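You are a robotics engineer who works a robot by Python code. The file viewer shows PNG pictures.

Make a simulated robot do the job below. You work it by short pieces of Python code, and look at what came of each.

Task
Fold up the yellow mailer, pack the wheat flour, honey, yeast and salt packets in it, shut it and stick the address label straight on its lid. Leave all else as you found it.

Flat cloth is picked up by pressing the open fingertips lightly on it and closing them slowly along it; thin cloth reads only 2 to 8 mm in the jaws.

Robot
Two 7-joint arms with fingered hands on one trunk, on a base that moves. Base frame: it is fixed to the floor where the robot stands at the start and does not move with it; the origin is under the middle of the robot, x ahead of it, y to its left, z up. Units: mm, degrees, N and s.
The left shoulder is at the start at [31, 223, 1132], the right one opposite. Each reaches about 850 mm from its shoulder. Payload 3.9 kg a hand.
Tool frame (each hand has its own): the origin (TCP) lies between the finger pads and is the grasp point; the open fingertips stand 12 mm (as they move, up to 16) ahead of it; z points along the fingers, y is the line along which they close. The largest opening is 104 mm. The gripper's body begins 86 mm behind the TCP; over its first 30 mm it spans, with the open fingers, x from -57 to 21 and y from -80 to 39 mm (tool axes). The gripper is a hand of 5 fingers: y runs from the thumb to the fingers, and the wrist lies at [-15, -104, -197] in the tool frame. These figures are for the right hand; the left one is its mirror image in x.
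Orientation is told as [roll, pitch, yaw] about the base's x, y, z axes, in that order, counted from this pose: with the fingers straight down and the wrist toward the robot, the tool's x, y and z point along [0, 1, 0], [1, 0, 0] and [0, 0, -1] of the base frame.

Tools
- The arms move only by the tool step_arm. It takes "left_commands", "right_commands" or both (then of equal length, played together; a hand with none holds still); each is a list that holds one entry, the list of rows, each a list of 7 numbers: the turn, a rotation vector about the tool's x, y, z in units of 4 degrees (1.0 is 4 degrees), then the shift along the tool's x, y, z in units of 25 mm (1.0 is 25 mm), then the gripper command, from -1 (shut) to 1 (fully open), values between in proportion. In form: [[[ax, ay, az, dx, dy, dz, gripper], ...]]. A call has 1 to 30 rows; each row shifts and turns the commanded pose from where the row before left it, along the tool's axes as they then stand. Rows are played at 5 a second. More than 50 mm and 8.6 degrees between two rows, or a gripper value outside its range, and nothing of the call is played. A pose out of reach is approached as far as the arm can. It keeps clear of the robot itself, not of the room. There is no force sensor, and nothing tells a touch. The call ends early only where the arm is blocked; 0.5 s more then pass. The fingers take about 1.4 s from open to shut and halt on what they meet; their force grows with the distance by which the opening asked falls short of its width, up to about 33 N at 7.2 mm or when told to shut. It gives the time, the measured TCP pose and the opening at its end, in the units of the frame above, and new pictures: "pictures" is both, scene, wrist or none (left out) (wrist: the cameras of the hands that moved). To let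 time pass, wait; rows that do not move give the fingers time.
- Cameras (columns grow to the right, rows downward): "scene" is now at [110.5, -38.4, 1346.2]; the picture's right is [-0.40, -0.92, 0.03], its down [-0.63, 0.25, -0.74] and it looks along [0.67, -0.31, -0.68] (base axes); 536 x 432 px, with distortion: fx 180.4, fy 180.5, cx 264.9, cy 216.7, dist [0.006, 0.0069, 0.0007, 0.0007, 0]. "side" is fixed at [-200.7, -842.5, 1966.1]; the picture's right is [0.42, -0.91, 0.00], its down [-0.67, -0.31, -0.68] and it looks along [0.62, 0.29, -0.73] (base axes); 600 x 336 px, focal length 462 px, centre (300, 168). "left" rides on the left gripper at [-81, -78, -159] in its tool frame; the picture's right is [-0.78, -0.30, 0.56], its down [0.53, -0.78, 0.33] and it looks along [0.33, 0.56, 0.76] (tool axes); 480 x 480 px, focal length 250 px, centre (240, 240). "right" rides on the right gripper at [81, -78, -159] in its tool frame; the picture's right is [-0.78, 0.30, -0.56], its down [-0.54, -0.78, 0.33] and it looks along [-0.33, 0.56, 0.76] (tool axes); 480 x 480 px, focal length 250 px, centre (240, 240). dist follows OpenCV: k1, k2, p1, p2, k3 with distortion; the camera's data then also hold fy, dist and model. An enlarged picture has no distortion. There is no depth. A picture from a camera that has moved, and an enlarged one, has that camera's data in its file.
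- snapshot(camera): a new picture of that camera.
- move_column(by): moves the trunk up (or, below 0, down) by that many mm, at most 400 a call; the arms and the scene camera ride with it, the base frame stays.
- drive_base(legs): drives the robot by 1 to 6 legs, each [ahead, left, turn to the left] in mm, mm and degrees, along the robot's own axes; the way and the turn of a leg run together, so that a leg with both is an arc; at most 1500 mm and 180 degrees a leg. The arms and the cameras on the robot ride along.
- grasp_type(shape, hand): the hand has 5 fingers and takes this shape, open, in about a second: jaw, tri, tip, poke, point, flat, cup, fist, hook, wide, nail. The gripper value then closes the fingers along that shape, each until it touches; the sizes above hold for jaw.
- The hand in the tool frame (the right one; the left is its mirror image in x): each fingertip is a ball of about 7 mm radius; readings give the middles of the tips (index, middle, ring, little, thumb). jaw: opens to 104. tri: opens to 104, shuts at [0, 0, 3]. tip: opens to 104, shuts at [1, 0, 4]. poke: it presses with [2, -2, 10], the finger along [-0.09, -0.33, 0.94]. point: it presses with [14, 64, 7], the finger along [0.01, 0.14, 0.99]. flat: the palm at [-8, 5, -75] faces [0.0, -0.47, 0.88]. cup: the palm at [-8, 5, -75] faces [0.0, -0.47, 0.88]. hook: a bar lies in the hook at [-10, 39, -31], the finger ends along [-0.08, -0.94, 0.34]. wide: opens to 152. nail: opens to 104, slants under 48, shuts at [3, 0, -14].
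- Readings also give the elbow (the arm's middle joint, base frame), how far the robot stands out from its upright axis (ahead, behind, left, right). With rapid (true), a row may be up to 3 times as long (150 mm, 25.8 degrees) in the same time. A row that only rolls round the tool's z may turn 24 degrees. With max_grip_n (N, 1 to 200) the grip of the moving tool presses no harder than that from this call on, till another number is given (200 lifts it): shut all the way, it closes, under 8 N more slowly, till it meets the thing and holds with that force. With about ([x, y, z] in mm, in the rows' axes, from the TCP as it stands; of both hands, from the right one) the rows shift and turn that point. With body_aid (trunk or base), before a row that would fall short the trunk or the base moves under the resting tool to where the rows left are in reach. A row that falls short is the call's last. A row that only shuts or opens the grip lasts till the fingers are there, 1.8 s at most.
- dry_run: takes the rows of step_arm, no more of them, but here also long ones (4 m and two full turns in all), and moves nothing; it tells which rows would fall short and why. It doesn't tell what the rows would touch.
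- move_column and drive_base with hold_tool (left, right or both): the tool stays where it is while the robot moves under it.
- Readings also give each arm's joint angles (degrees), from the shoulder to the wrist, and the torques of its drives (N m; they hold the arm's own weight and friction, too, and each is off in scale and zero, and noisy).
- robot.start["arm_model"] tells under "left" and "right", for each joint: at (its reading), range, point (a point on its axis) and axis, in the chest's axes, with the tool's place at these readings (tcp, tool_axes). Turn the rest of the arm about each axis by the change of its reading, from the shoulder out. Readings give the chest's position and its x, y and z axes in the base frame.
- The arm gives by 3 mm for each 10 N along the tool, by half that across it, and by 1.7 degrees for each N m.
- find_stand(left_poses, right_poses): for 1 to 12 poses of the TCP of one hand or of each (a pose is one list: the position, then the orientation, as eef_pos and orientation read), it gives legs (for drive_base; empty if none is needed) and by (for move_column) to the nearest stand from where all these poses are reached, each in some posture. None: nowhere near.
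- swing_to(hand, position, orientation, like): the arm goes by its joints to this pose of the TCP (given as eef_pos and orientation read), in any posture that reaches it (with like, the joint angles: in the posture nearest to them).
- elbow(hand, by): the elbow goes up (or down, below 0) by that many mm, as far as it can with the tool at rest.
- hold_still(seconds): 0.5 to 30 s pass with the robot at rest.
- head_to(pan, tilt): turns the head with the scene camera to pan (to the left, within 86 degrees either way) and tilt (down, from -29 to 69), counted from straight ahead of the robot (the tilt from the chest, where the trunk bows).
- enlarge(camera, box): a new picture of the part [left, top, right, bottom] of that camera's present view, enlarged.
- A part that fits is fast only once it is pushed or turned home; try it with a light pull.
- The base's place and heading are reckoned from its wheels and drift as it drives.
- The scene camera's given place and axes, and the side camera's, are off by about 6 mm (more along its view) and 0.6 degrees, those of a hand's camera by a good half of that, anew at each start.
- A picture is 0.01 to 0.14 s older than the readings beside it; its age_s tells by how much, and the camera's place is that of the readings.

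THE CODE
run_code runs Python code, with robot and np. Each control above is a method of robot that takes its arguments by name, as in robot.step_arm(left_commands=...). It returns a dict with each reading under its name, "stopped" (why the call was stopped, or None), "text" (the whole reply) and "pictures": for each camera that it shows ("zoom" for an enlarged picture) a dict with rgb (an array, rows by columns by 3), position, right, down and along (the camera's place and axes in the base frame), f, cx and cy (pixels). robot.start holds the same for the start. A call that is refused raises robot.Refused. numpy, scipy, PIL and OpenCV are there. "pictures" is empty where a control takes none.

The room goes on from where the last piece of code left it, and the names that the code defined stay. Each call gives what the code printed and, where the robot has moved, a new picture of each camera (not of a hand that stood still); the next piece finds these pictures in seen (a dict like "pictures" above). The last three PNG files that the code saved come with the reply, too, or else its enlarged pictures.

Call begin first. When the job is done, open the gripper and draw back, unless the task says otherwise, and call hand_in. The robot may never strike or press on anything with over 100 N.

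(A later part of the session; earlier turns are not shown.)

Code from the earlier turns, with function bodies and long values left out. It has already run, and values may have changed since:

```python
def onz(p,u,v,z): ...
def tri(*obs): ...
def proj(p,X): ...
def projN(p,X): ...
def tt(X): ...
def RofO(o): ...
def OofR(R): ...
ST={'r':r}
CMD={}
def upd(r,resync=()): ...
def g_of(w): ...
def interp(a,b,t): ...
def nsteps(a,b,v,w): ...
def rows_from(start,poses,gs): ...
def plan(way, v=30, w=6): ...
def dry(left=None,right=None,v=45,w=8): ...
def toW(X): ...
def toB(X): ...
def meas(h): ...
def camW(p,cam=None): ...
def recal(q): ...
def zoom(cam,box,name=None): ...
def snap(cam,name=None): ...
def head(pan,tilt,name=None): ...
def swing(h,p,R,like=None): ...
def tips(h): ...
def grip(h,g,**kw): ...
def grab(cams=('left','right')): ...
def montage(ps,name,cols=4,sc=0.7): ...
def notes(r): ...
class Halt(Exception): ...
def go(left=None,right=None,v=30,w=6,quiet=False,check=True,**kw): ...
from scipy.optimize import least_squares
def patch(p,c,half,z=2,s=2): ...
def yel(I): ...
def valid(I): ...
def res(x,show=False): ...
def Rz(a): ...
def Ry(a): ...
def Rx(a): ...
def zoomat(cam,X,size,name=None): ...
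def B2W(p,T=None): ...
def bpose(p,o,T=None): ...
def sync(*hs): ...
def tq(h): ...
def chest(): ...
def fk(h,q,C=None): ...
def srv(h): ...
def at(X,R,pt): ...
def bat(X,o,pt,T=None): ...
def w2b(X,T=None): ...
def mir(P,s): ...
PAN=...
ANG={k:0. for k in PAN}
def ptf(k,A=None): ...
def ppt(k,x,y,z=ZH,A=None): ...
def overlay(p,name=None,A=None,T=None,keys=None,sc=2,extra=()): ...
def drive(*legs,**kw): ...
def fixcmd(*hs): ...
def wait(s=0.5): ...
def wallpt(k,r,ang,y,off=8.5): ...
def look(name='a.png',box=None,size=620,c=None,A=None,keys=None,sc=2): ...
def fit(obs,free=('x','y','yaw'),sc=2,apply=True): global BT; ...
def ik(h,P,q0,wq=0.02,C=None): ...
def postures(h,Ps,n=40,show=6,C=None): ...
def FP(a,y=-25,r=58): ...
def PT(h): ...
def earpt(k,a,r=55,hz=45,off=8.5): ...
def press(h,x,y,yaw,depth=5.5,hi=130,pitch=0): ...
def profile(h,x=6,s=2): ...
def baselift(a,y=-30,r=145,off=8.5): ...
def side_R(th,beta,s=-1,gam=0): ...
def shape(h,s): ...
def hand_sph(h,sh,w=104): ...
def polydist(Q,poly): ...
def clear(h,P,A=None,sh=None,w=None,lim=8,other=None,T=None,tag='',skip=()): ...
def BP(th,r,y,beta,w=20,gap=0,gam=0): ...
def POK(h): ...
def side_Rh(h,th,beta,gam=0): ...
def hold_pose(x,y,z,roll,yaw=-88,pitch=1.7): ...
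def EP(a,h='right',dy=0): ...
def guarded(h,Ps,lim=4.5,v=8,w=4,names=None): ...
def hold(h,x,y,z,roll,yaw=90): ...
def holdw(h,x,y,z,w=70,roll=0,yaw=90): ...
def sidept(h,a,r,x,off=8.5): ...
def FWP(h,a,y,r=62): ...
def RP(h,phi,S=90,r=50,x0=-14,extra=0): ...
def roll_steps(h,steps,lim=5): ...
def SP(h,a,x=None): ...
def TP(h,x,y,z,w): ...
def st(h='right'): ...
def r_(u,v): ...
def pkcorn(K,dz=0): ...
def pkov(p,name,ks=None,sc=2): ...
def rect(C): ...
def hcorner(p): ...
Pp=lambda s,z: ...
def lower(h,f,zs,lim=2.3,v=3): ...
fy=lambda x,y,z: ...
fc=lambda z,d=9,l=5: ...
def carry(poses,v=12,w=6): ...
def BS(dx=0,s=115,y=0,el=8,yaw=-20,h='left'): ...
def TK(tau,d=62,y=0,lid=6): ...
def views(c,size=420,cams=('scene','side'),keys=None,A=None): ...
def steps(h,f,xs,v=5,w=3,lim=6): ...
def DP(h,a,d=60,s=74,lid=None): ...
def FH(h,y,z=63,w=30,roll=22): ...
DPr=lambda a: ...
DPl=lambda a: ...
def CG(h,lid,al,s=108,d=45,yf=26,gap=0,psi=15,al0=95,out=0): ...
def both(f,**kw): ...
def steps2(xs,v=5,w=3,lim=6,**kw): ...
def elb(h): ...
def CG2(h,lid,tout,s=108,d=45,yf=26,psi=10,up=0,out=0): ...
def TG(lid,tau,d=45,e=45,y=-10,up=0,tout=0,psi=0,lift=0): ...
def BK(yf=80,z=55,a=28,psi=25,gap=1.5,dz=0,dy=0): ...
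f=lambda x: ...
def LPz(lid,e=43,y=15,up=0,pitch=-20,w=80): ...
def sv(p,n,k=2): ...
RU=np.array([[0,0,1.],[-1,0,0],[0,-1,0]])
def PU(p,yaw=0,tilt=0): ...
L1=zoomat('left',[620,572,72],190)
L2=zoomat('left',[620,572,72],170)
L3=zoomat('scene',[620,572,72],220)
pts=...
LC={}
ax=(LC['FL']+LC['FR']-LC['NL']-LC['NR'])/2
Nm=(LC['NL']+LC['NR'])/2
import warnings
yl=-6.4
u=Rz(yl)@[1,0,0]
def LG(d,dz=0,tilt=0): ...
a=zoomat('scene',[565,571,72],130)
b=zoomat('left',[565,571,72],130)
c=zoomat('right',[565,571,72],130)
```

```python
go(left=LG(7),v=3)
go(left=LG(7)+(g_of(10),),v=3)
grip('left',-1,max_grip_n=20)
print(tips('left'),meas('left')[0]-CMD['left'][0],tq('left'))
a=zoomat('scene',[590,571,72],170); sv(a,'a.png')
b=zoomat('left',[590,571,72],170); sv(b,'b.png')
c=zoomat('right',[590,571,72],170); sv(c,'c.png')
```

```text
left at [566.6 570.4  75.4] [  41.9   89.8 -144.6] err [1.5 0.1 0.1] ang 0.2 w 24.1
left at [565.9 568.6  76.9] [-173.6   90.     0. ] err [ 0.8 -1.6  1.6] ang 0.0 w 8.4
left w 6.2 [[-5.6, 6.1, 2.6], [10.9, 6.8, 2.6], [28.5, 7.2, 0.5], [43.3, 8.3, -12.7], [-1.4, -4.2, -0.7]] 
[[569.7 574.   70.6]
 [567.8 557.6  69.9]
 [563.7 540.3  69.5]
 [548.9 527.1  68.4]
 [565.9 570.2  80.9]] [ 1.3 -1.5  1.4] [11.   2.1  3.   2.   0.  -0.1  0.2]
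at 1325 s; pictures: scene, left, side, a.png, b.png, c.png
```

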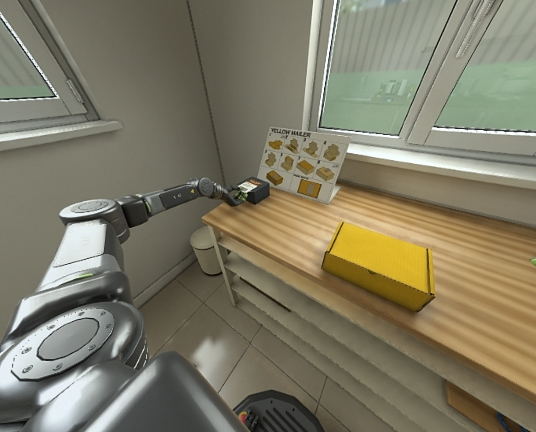

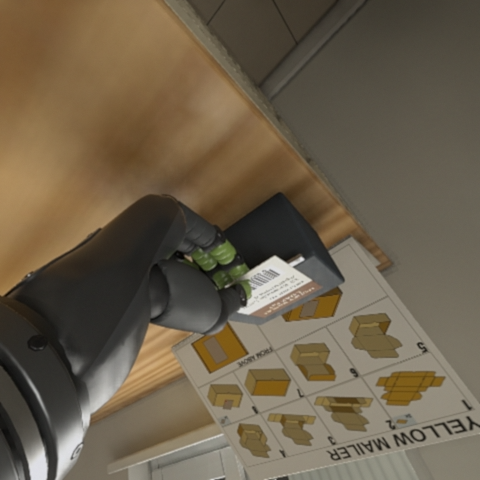

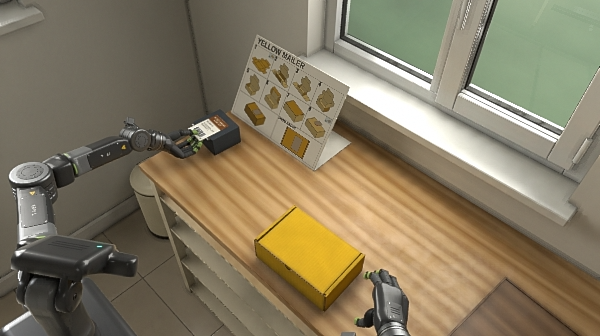

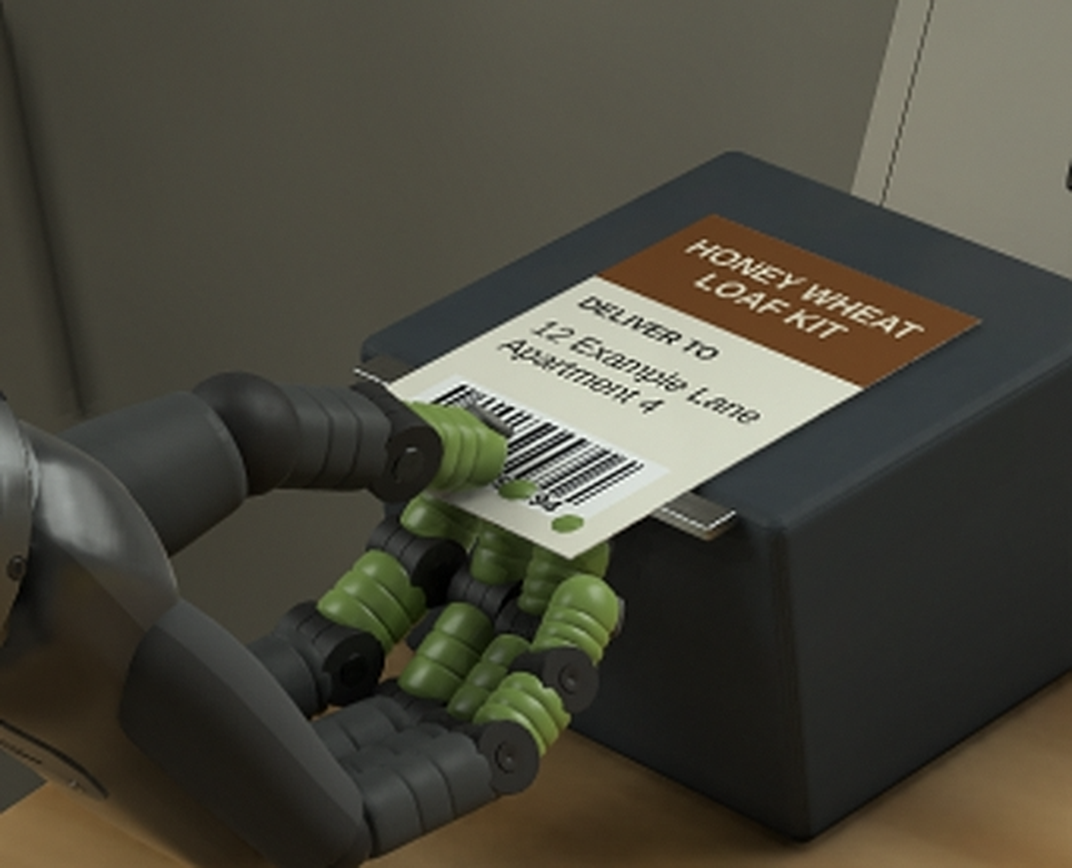

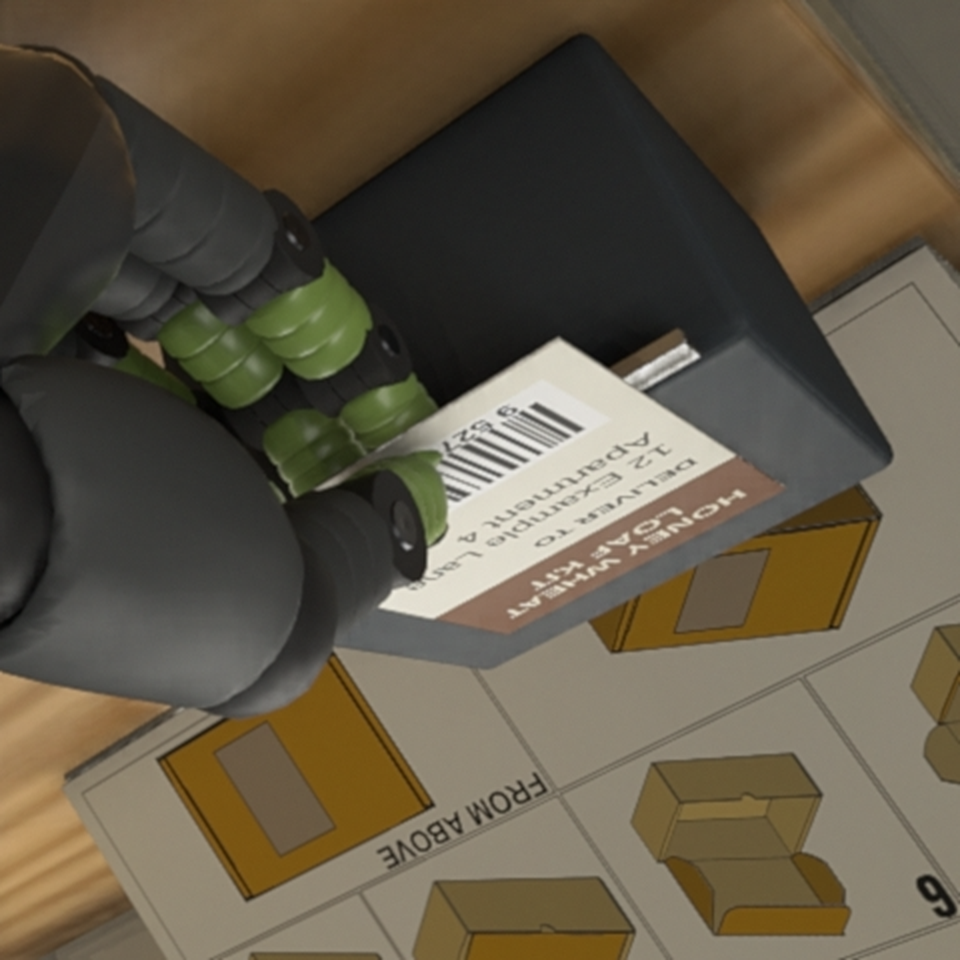

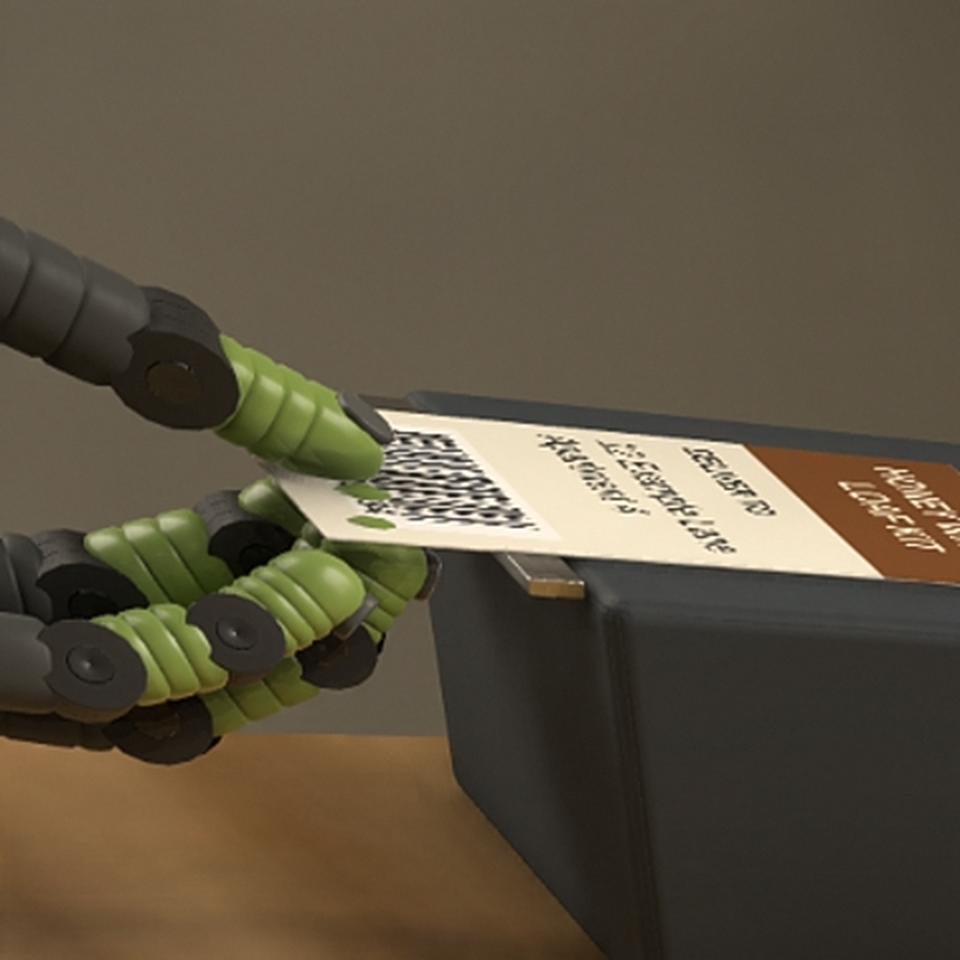

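```python
Fe=np.array([558.2,571,75.3])+115*u
def PE(a,lift=0,back=0):
    R=Rz(yl)@Ry(a); return (Fe+R@[-108,0,0]+[0,0,lift]-back*u,R@RU)
for a_ in (1.5,3,5,8):
    go(left=PE(a_),v=2,w=1,quiet=True); print(a_,meas('left')[0]-CMD['left'][0],tq('left'),ST['r']['left_width'],ST['r']['left_fingertips'][4])
    if np.linalg.norm(meas('left')[0]-CMD['left'][0])>5: break
a=zoomat('scene',[610,571,72],190); sv(a,'a.png')
c=zoomat('right',[610,571,72],190); sv(c,'c.png')
```

```text
1.5 [ 1.1 -1.4 -0.8] [12.3  1.6  4.1  1.   0.  -0.4  0.1] 5.2 [-1.2, -2.6, 0.8]
3 [ 0.6 -1.1 -0.2] [12.8  1.3  3.9  1.  -0.  -0.4  0.1] 3.5 [-1.2, -2.6, 0.8]
5 [ 1.3 -0.5 -0.6] [12.9  0.7  4.1  1.2 -0.  -0.4  0.2] 3.6 [-1.2, -2.6, 0.8]
8 [ 1.1  0.3 -0. ] [12.3  1.1  3.8  2.   0.  -0.5  0.1] 3.6 [-1.2, -2.6, 0.8]
at 1329 s; pictures: scene, left, side, a.png, c.png
```

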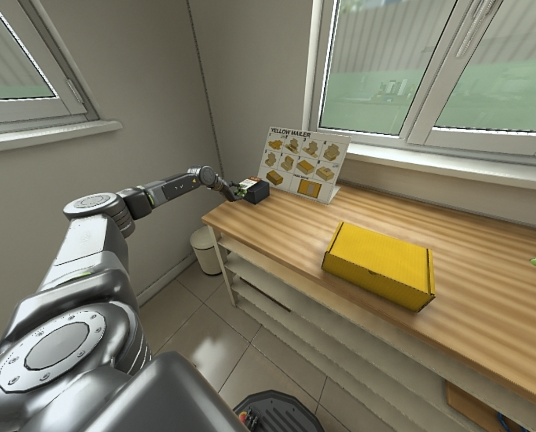

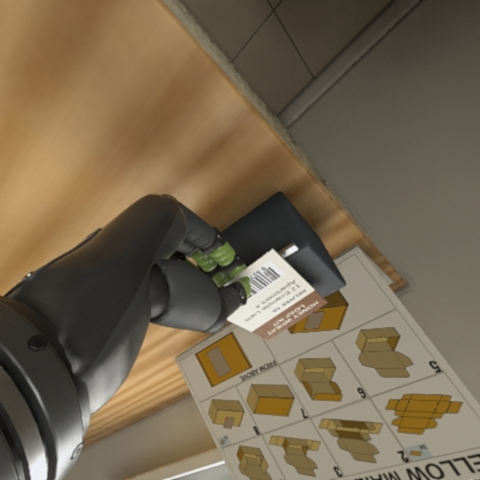

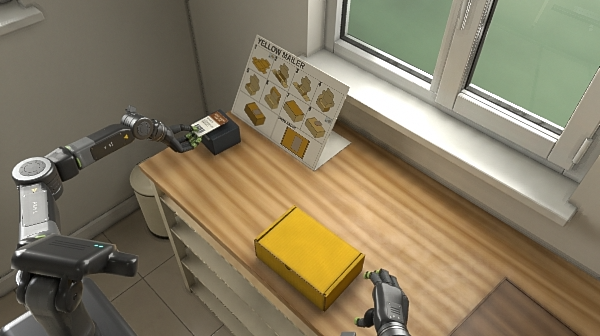

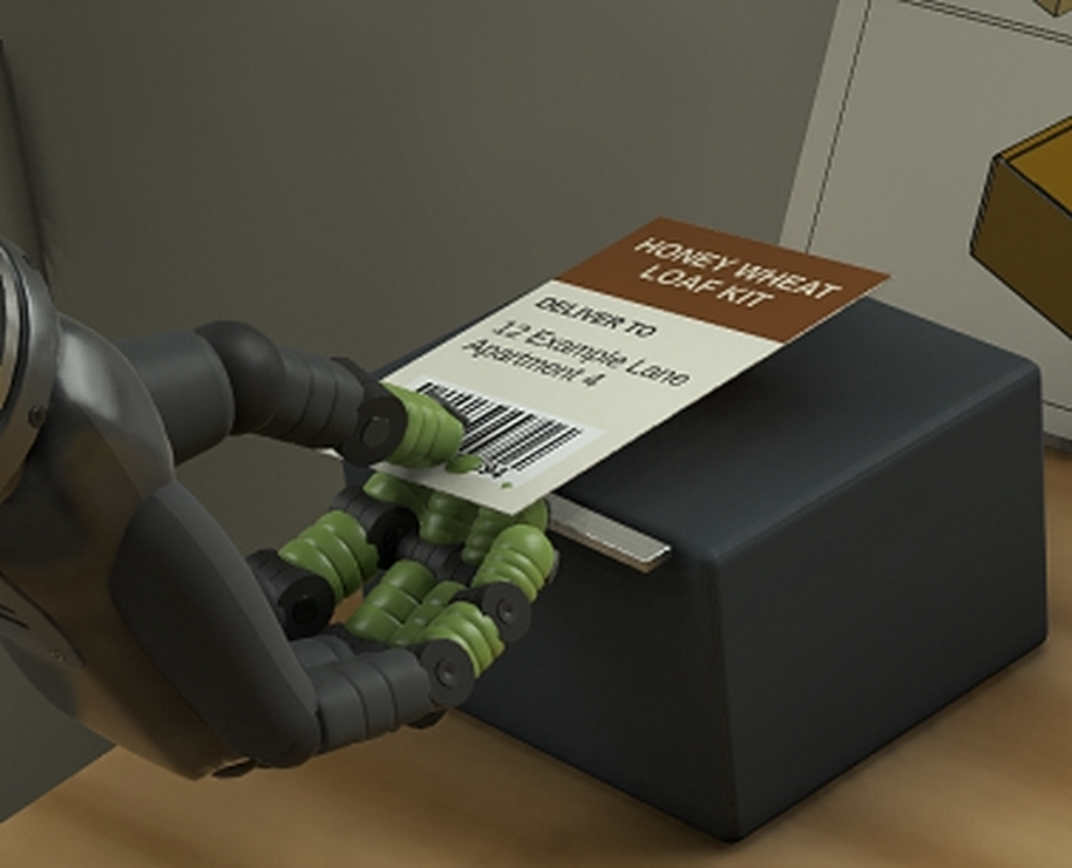

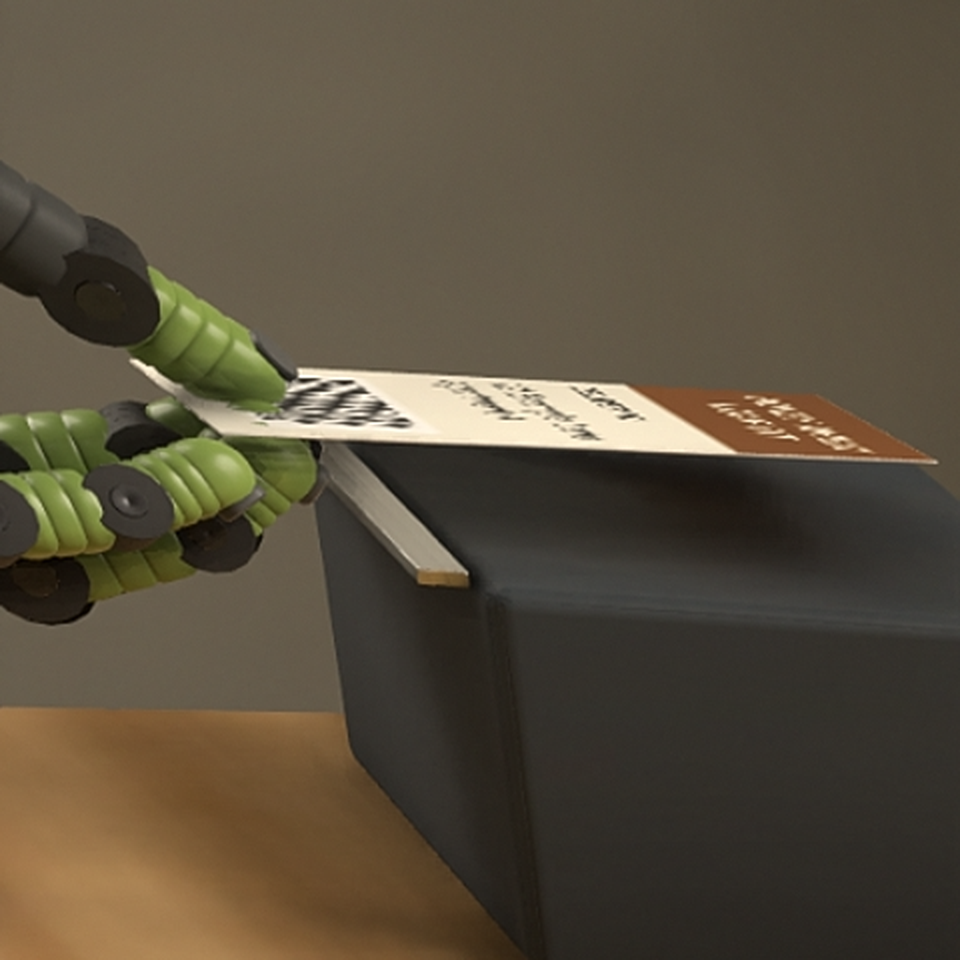

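```python
go(left=PE(8,lift=45,back=10),v=8)
go(left=[PU([530,520,175],-5,15),PU([480,300,190],0,22),PU([455,60,190],1,25),PU([450,-24,170],1,25)],v=20,w=4)
head(0,48)
print(ST['r']['left_width'],ST['r']['left_fingertips'],ST['r']['left_joint angles'],elb('left'))
Va=zoomat('scene',[500,-15,110],300); sv(Va,'a.png')
Vb=zoomat('left',[500,-15,120],270); sv(Vb,'b.png')
Vc=zoomat('right',[500,-15,120],300); sv(Vc,'c.png')
```

```text
left at [558.3 569.4 136.7] [ -0.4  82.  173.2] err [ 2.1 -1.8  1.4] ang 0.1 w 1.5
left at [449.6 -23.7 171.2] [  -0.3   65.3 -179.3] err [-0.4  0.3  1.2] ang 0.3 w 2.4
2.4 [[-8.2, 5.8, 3.4], [11.1, 6.0, 3.0], [27.6, 5.0, 1.3], [42.1, 5.6, -13.0], [-2.0, -4.0, 1.1]] [101.9, 10.1, -86.1, 99.9, -110.1, 94.1, 89.6] [296.6 264.7 326.3]
at 1340 s; pictures: scene, left, side, a.png, b.png, c.png
```

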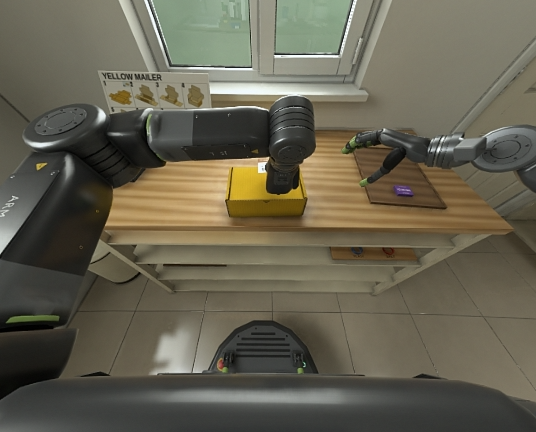

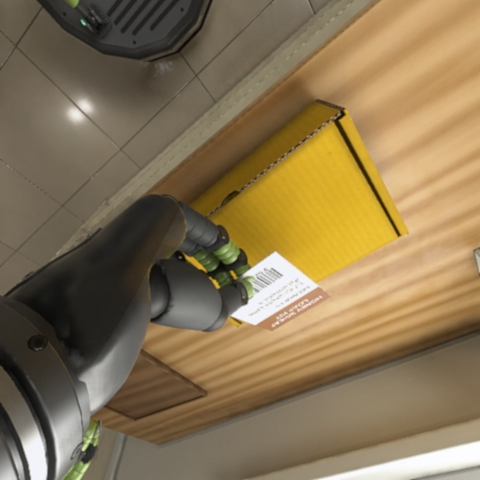

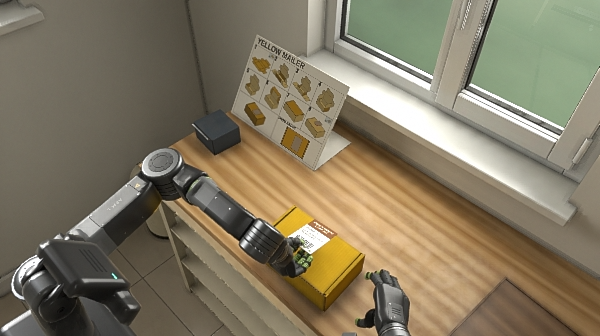

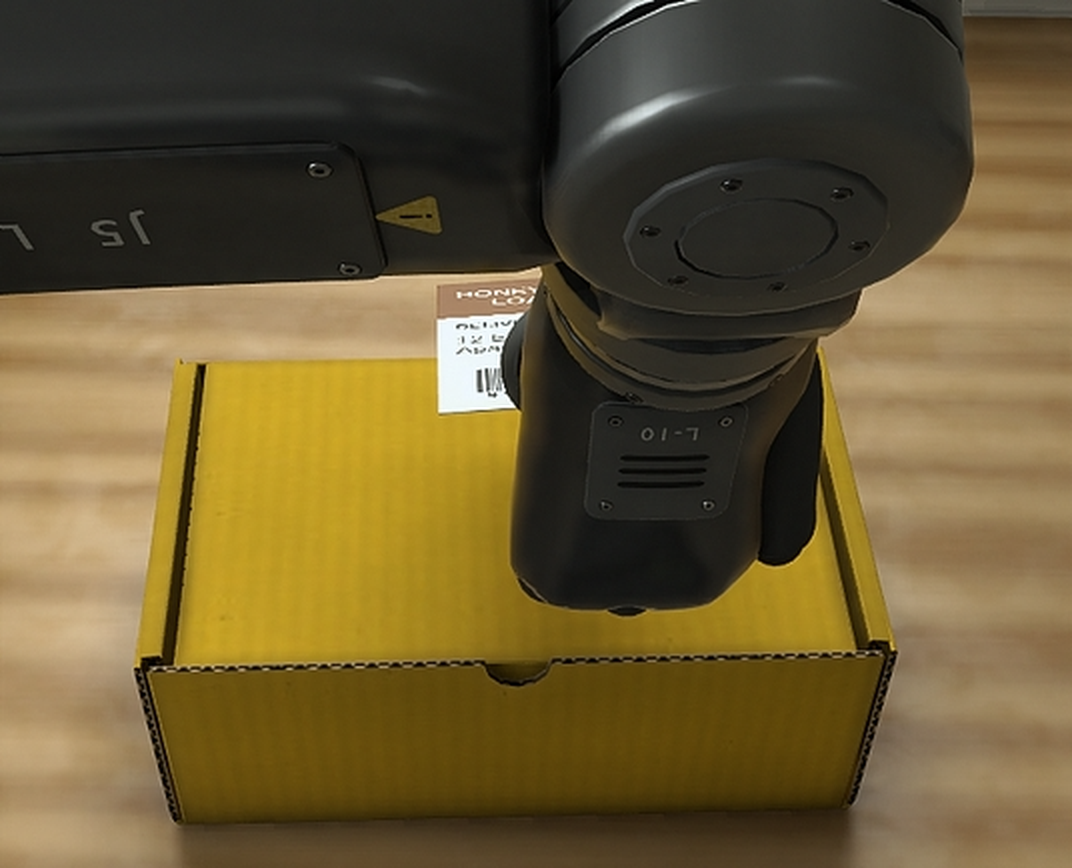

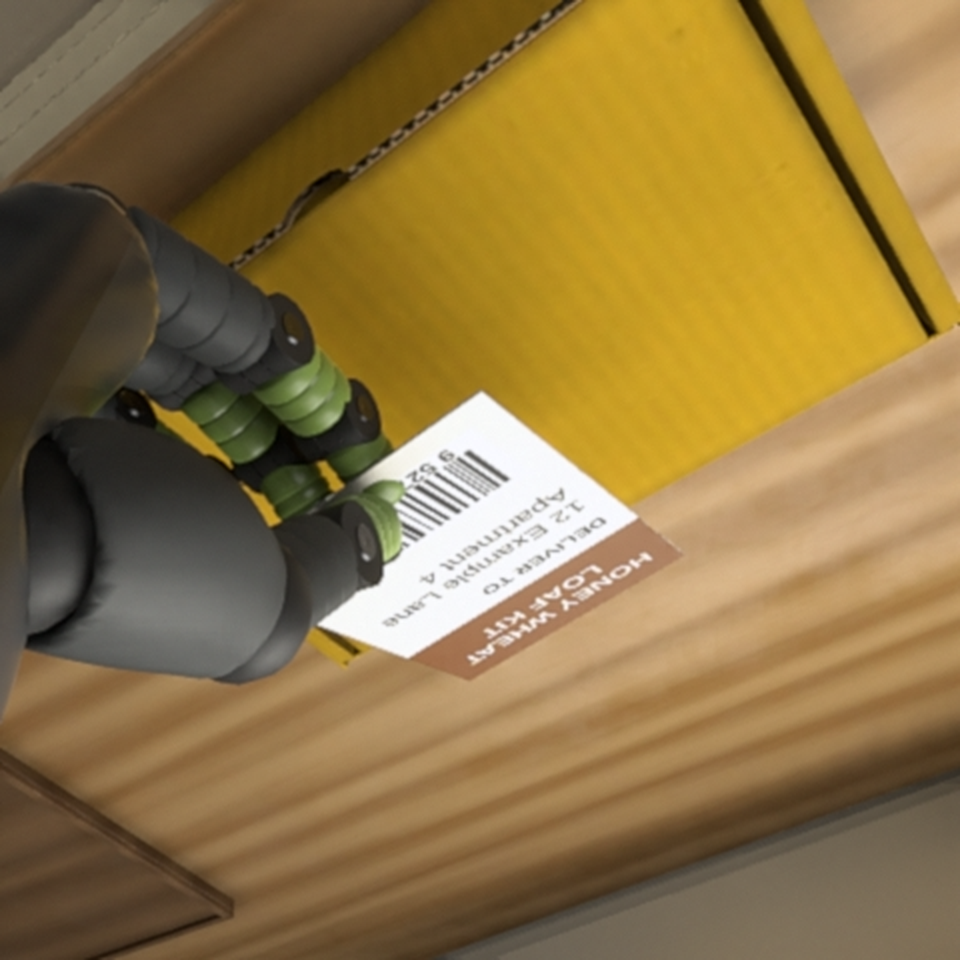

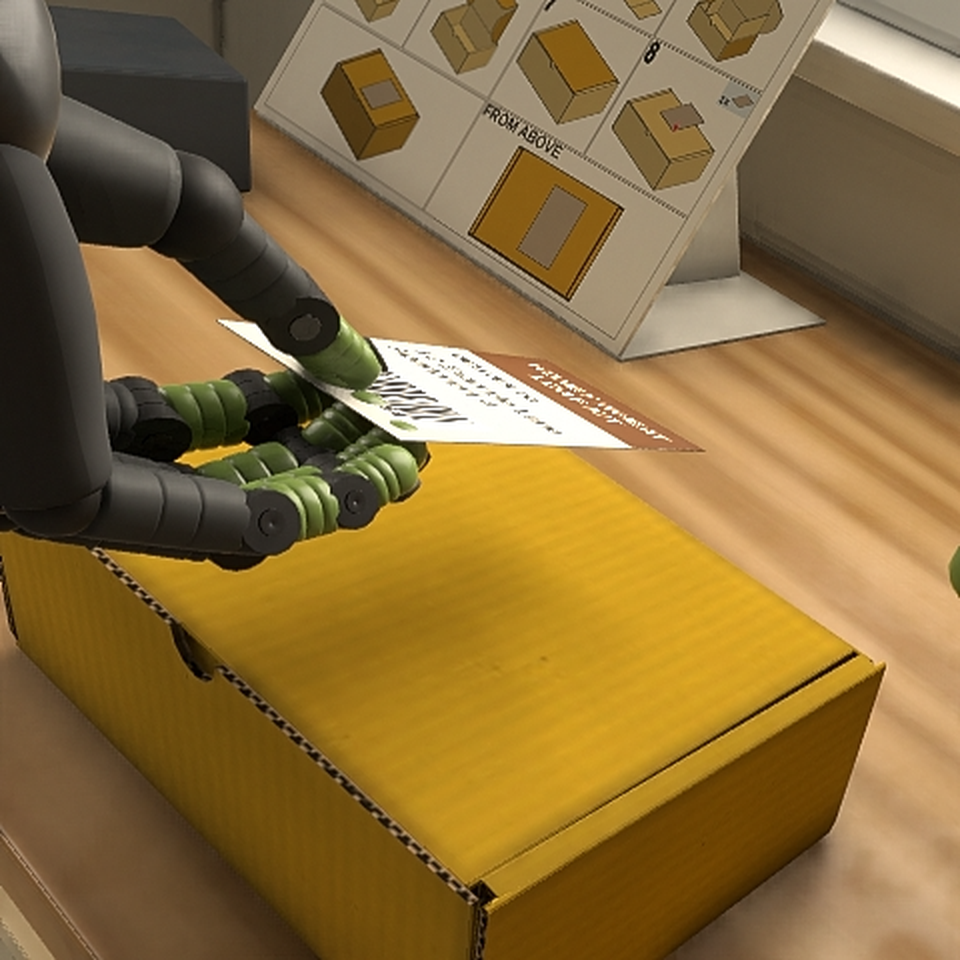

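```python
print(PAN['SL'][3]); print([ppt('SL',x,y,0) for x,y in PAN['SL'][3]])
LP3={'NL':(-57.5,37.8,0),'NR':(-57.5,-37.8,0),'FR':(57.5,-37.8,0),'FL':(57.5,37.8,0)}
def fitrigid(obs,x0,free=range(6)):
    x0=np.array(x0,float); free=list(free)
    def un(x):
        z=x0.copy(); z[free]=x; return z,Rz(z[5])@Ry(z[4])@Rx(z[3])
    def f(x):
        z,R=un(x); out=[]
        for p,P,uv in obs:
            X=z[:3]+R@np.array(LP3[P] if isinstance(P,str) else P,float)
            out+=list((proj(p,X)-(np.array(uv)/2-.5))*((X-p['position'])@p['along'])/p['f'])
        return np.array(out)
    s=least_squares(f,x0[free]); z,R=un(s.x); print('pose',z,'res',np.linalg.norm(s.fun.reshape(-1,2),axis=1)); return z[:3],R
lo=[(Va,'NL',(440,414)),(Va,'FL',(437,285)),(Vb,'NL',(481,391)),(Vb,'FL',(683,554)),(Vb,'FR',(468,681)),(Vc,'NL',(217,320)),(Vc,'NR',(402,441)),(Vc,'FR',(706,451)),(Vc,'FL',(525,357))]
Lp,LR=fitrigid(lo,[500,-24,155,0,15,1])
fitrigid(lo[2:],[500,-24,155,0,15,1])
bo=[(Va,(-81.5,123.5,85),(135,668)),(Va,(-81.5,-123.5,85),(896,650)),(Va,(81.5,123.5,85),(178,361)),(Va,(-81,120,1),(182,822)),(Va,(-81,-120,1),(846,806)),
(Vb,(81.5,123.5,85),(958,326)),(Vb,(81.5,-123.5,85),(344,666)),(Vc,(81.5,-123.5,85),(886,665)),(Vc,(-81.5,-123.5,85),(489,911))]
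Bp,BR_=fitrigid(bo,[501,-4,0,0,0,1.3],free=(0,1,2,5))
m=meas('left'); print(m[1].T@(Lp-m[0]), (m[1].T@LR).round(3))
```

```text
[(-80, 123.5), (-80, 206), (80, 206), (80, 123.5)]
[array([-80. , 125. ,   1.5]), array([-80., 125.,  84.]), array([ 80., 125.,  84.]), array([ 80. , 125. ,   1.5])]
pose [493.3 -19.7 155.3  -2.2  17.2   3.4] res [2.2 2.2 2.  2.4 2.5 3.4 1.4 1.5 5.4]
pose [493.  -20.2 155.2  -2.7  17.5   3.9] res [2.9 1.7 2.3 3.4 0.7 1.5 5. ]
pose [500.3  -4.8  -1.2   0.    0.    1.9] res [1.9 2.4 1.6 3.  3.  5.9 4.6 1.6 2. ]
[-3.2 -3.8 46.4] [[-0.  -1.  -0.1]
 [-0.1  0.1 -1. ]
 [ 1.  -0.  -0.1]]
at 1340 s; pictures: none, as the robot has not moved
```

```python
BT=(Rz(1.7),np.array([500.5,-4.7,0.])); ANG.update(lid=90.5,B=91,tuck=90,F=89)
m=meas('left'); IH=(m[1].T@(Lp-m[0]),m[1].T@LR)
def LPose(gap,tilt=17.3,dx=0,dy=0,dyaw=0,droll=0):
    R=BT[0]@Rz(dyaw)@Ry(tilt)@Rx(droll); far=B2W([57.5+dx,-20+dy,84.5+gap]); c=far-R@[57.5,0,0]
    Rt=R@IH[1].T; return (c-Rt@IH[0],Rt)
for g in (6,0): 
    P=LPose(g); print(P[0],OofR(P[1])); clear('left',P+(-1,),lim=15)
go(left=LPose(20),v=8,w=2); go(left=LPose(6),v=4)
Va=zoomat('scene',[500,-5,85],300); sv(Va,'a.png')
Vb=zoomat('left',[510,10,90],300); sv(Vb,'b.png')
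Vc=zoomat('right',[510,-15,90],300); sv(Vc,'c.png')
```

```text
[459.9 -27.4 123.5] [ -5.2  65.  174. ]
 {'mid/F': 12.0}
[459.9 -27.4 117.5] [ -5.2  65.  174. ]
 {'mid/F': 6.2, 'mid/lid': 12.1, 'mid/tuck': 12.1}
left at [461.  -27.9 137.6] [ -5.6  64.8 173.8] err [ 1.1 -0.5  0.1] ang 0.3 w 2.4
left at [460.8 -27.  122.7] [ -5.5  64.8 173.8] err [ 0.9  0.3 -0.8] ang 0.3 w 2.4
at 1343 s; pictures: scene, left, side, a.png, b.png, c.png
```

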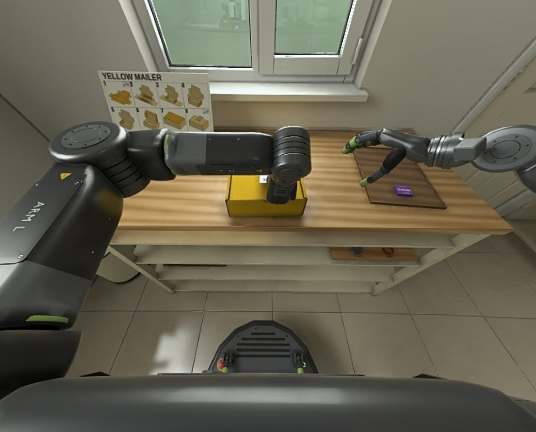

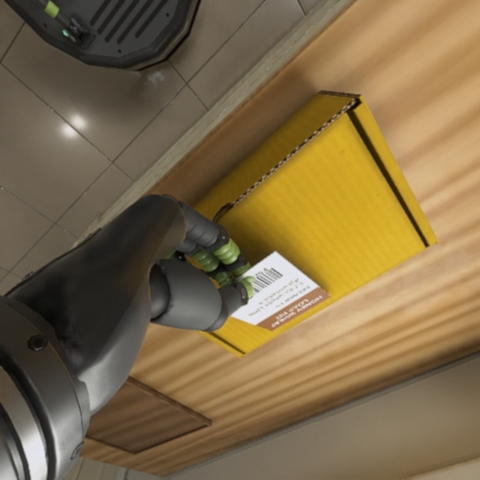

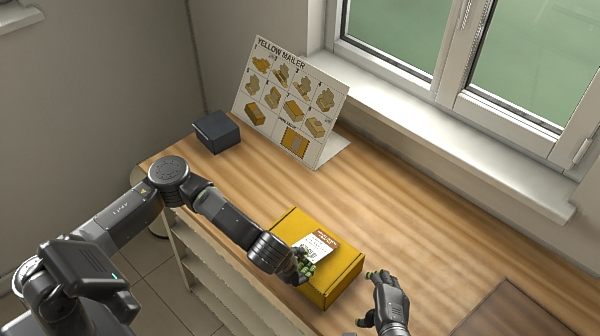

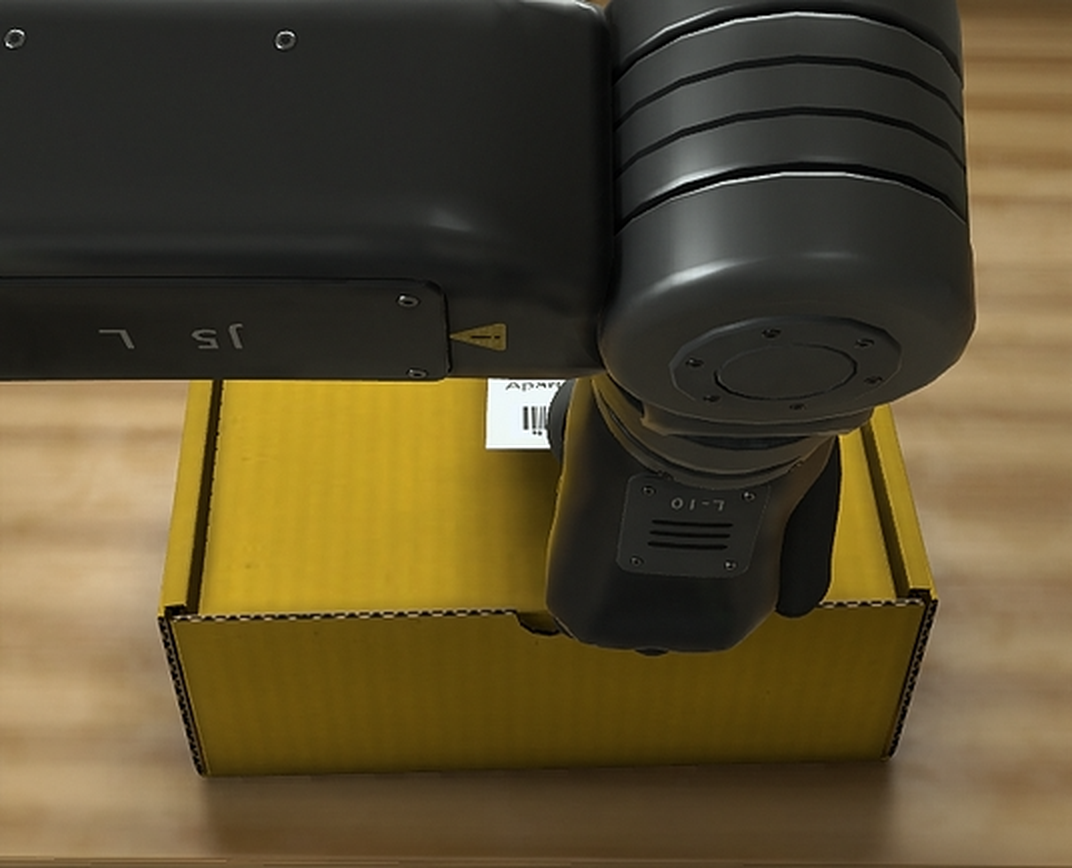

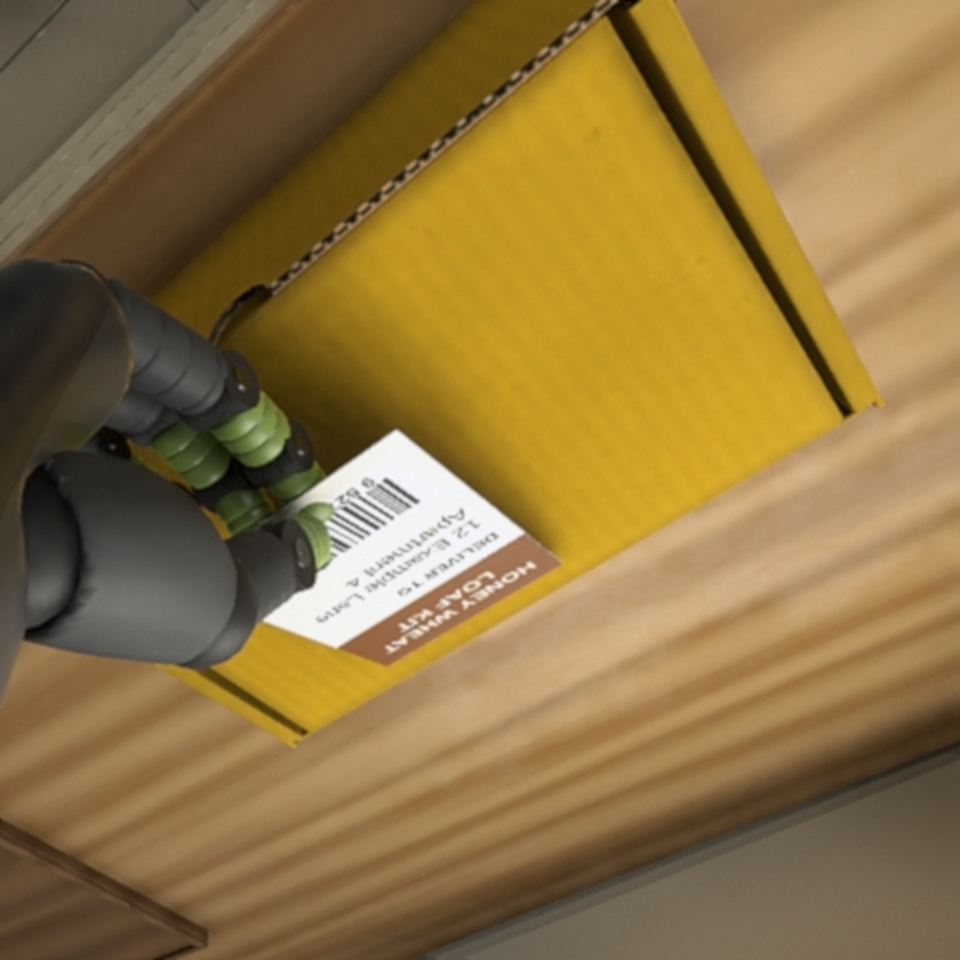

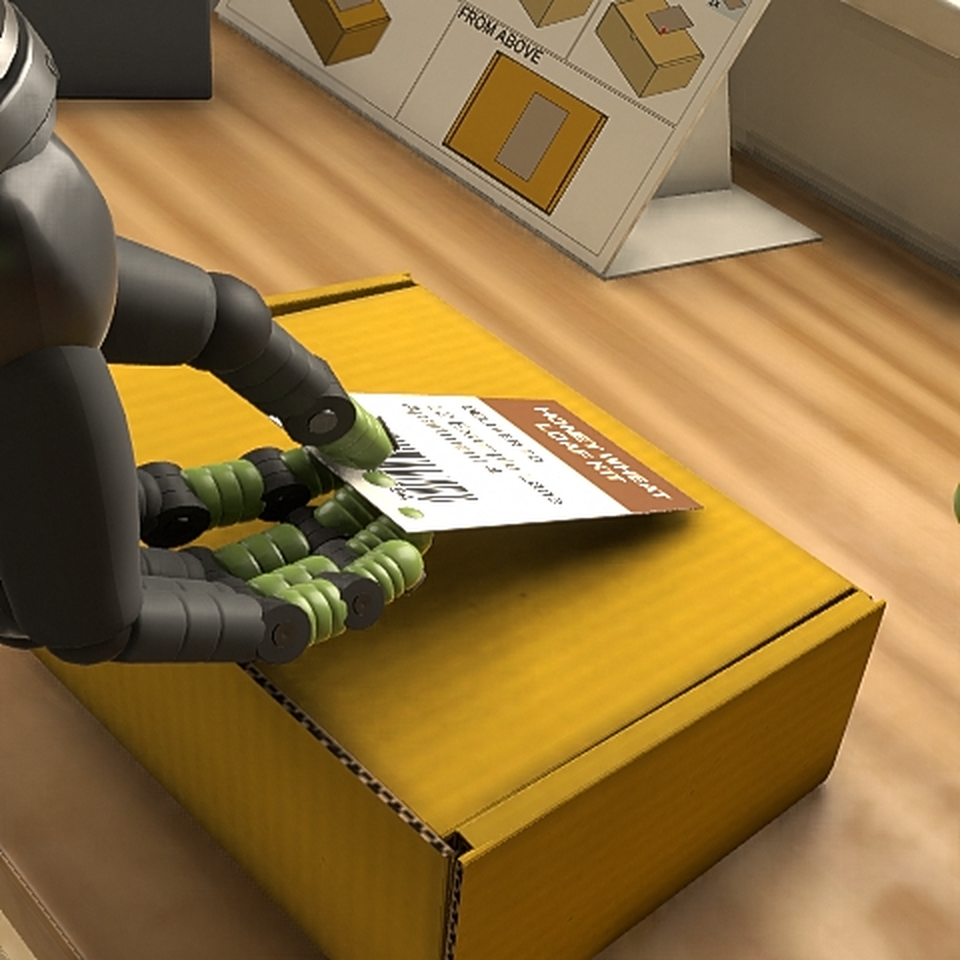

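```python
def rel(Vb,Vc,d):
    X={}
    for k,(a,b) in d.items():
        X[k],e=tri((Vb,*r_(*a)),(Vc,*r_(*b))); print(k,X[k],e)
    e1=X['hL']-X['hR']; e2=X['FL']-X['FR']
    ang=lambda e:(round(np.degrees(np.arctan2(-e[0],e[1])),2),round(np.degrees(e[2]/np.linalg.norm(e)),2),round(np.linalg.norm(e),1))
    print('lid yaw,roll,len',ang(e1),'label',ang(e2))
    y=e1/np.linalg.norm(e1); x=np.cross(y,[0,0,1]); z=np.cross(x,y)
    print('far mid rel hinge mid',np.c_[x,y,z].T@((X['FL']+X['FR'])/2-(X['hL']+X['hR'])/2)); return X
X=rel(Vb,Vc,{'FL':((562,563),(556,401)),'FR':((389,667),(704,509)),'hL':((845,417),(415,283)),'hR':((306,733),(851,588)),'wL':((882,403),(409,274)),'wR':((294,746),(886,602))})
pS=zoomat('side',[490,-20,90],280); sv(pS,'a.png')
```

```text
FL [558.7  12.2  91. ] [0.3, 0.3]
FR [560.  -62.3  91.7] [0.3, 0.3]
hL [568.  108.5  87.7] [0.2, 0.2]
hR [ 576.5 -114.8   87. ] [0.0, 0.0]
wL [573.2 119.9  85.3] [0.0, 0.0]
wR [ 582.1 -125.5   85.8] [0.4, 0.4]
lid yaw,roll,len (np.float64(2.18), np.float64(0.17), np.float64(223.4)) label (np.float64(0.98), np.float64(-0.54), np.float64(74.4))
far mid rel hinge mid [-13.7 -21.4   4.1]
at 1343 s; pictures: a.png
```

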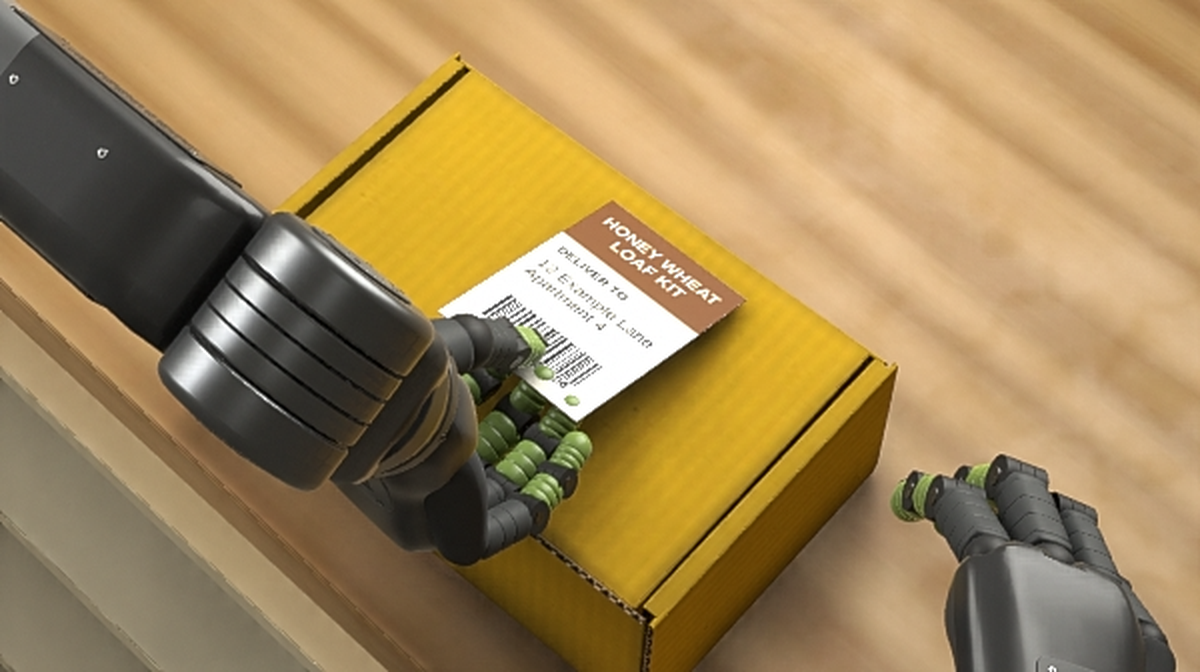

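```python
lk=dict(dx=-4,dy=1.4,dyaw=1.2,droll=0.7)
go(left=LPose(5,**lk),v=2,w=1)
shape('right','poke')
RP=Rz(82)@RofO([0,-20,0])
def PK(x,y,z): return bat([x,y,z+6.5],RP,POK('right'))
print(OofR(RP)); LPn=LPose(0,**lk)+(-1,)
clear('right',PK(48,-20,88),other=LPn,lim=60,skip=tuple(PAN))
dry(right=[PK(48,-120,170),PK(48,-20,130),PK(48,-20,85)])
go(right=[PK(48,-130,170),PK(48,-20,130)],v=20); go(right=PK(48,-20,108),v=8)
Vb=zoomat('left',[530,0,90],260); sv(Vb,'b.png')
Vc=zoomat('right',[510,-15,90],300); sv(Vc,'c.png')
```

```text
left at [456.8 -28.9 121. ] [ -6.9  64.6 173.3] err [ 0.9 -0.7 -1.5] ang 0.4 w 2.4
right poke [[2.3, 1.4, 3.0], [-9.0, -4.1, -46.3], [-25.0, -6.9, -55.1], [-37.3, -7.9, -60.9], [5.7, -2.2, -40.6]]
[  0. -20.  82.]
 {}
every row is in reach
right fingertips at the last pose, as now bent (base frame): [[469.0, -634.0, 942.0], [470.0, -658.0, 987.0], [482.0, -670.0, 993.0], [492.0, -679.0, 999.0], [458.0, -649.0, 982.0]]
right at [551.1 -31.2 139.6] [  0.1 -20.   83.5] err [ 1.8 -1.6  0.6] ang 0.2 w 0.0
right at [551.5 -29.4 117.2] [  0.2 -20.   83.5] err [2.2 0.2 0.2] ang 0.2 w 0.0
at 1351 s; pictures: scene, right, left, side, b.png, c.png
```

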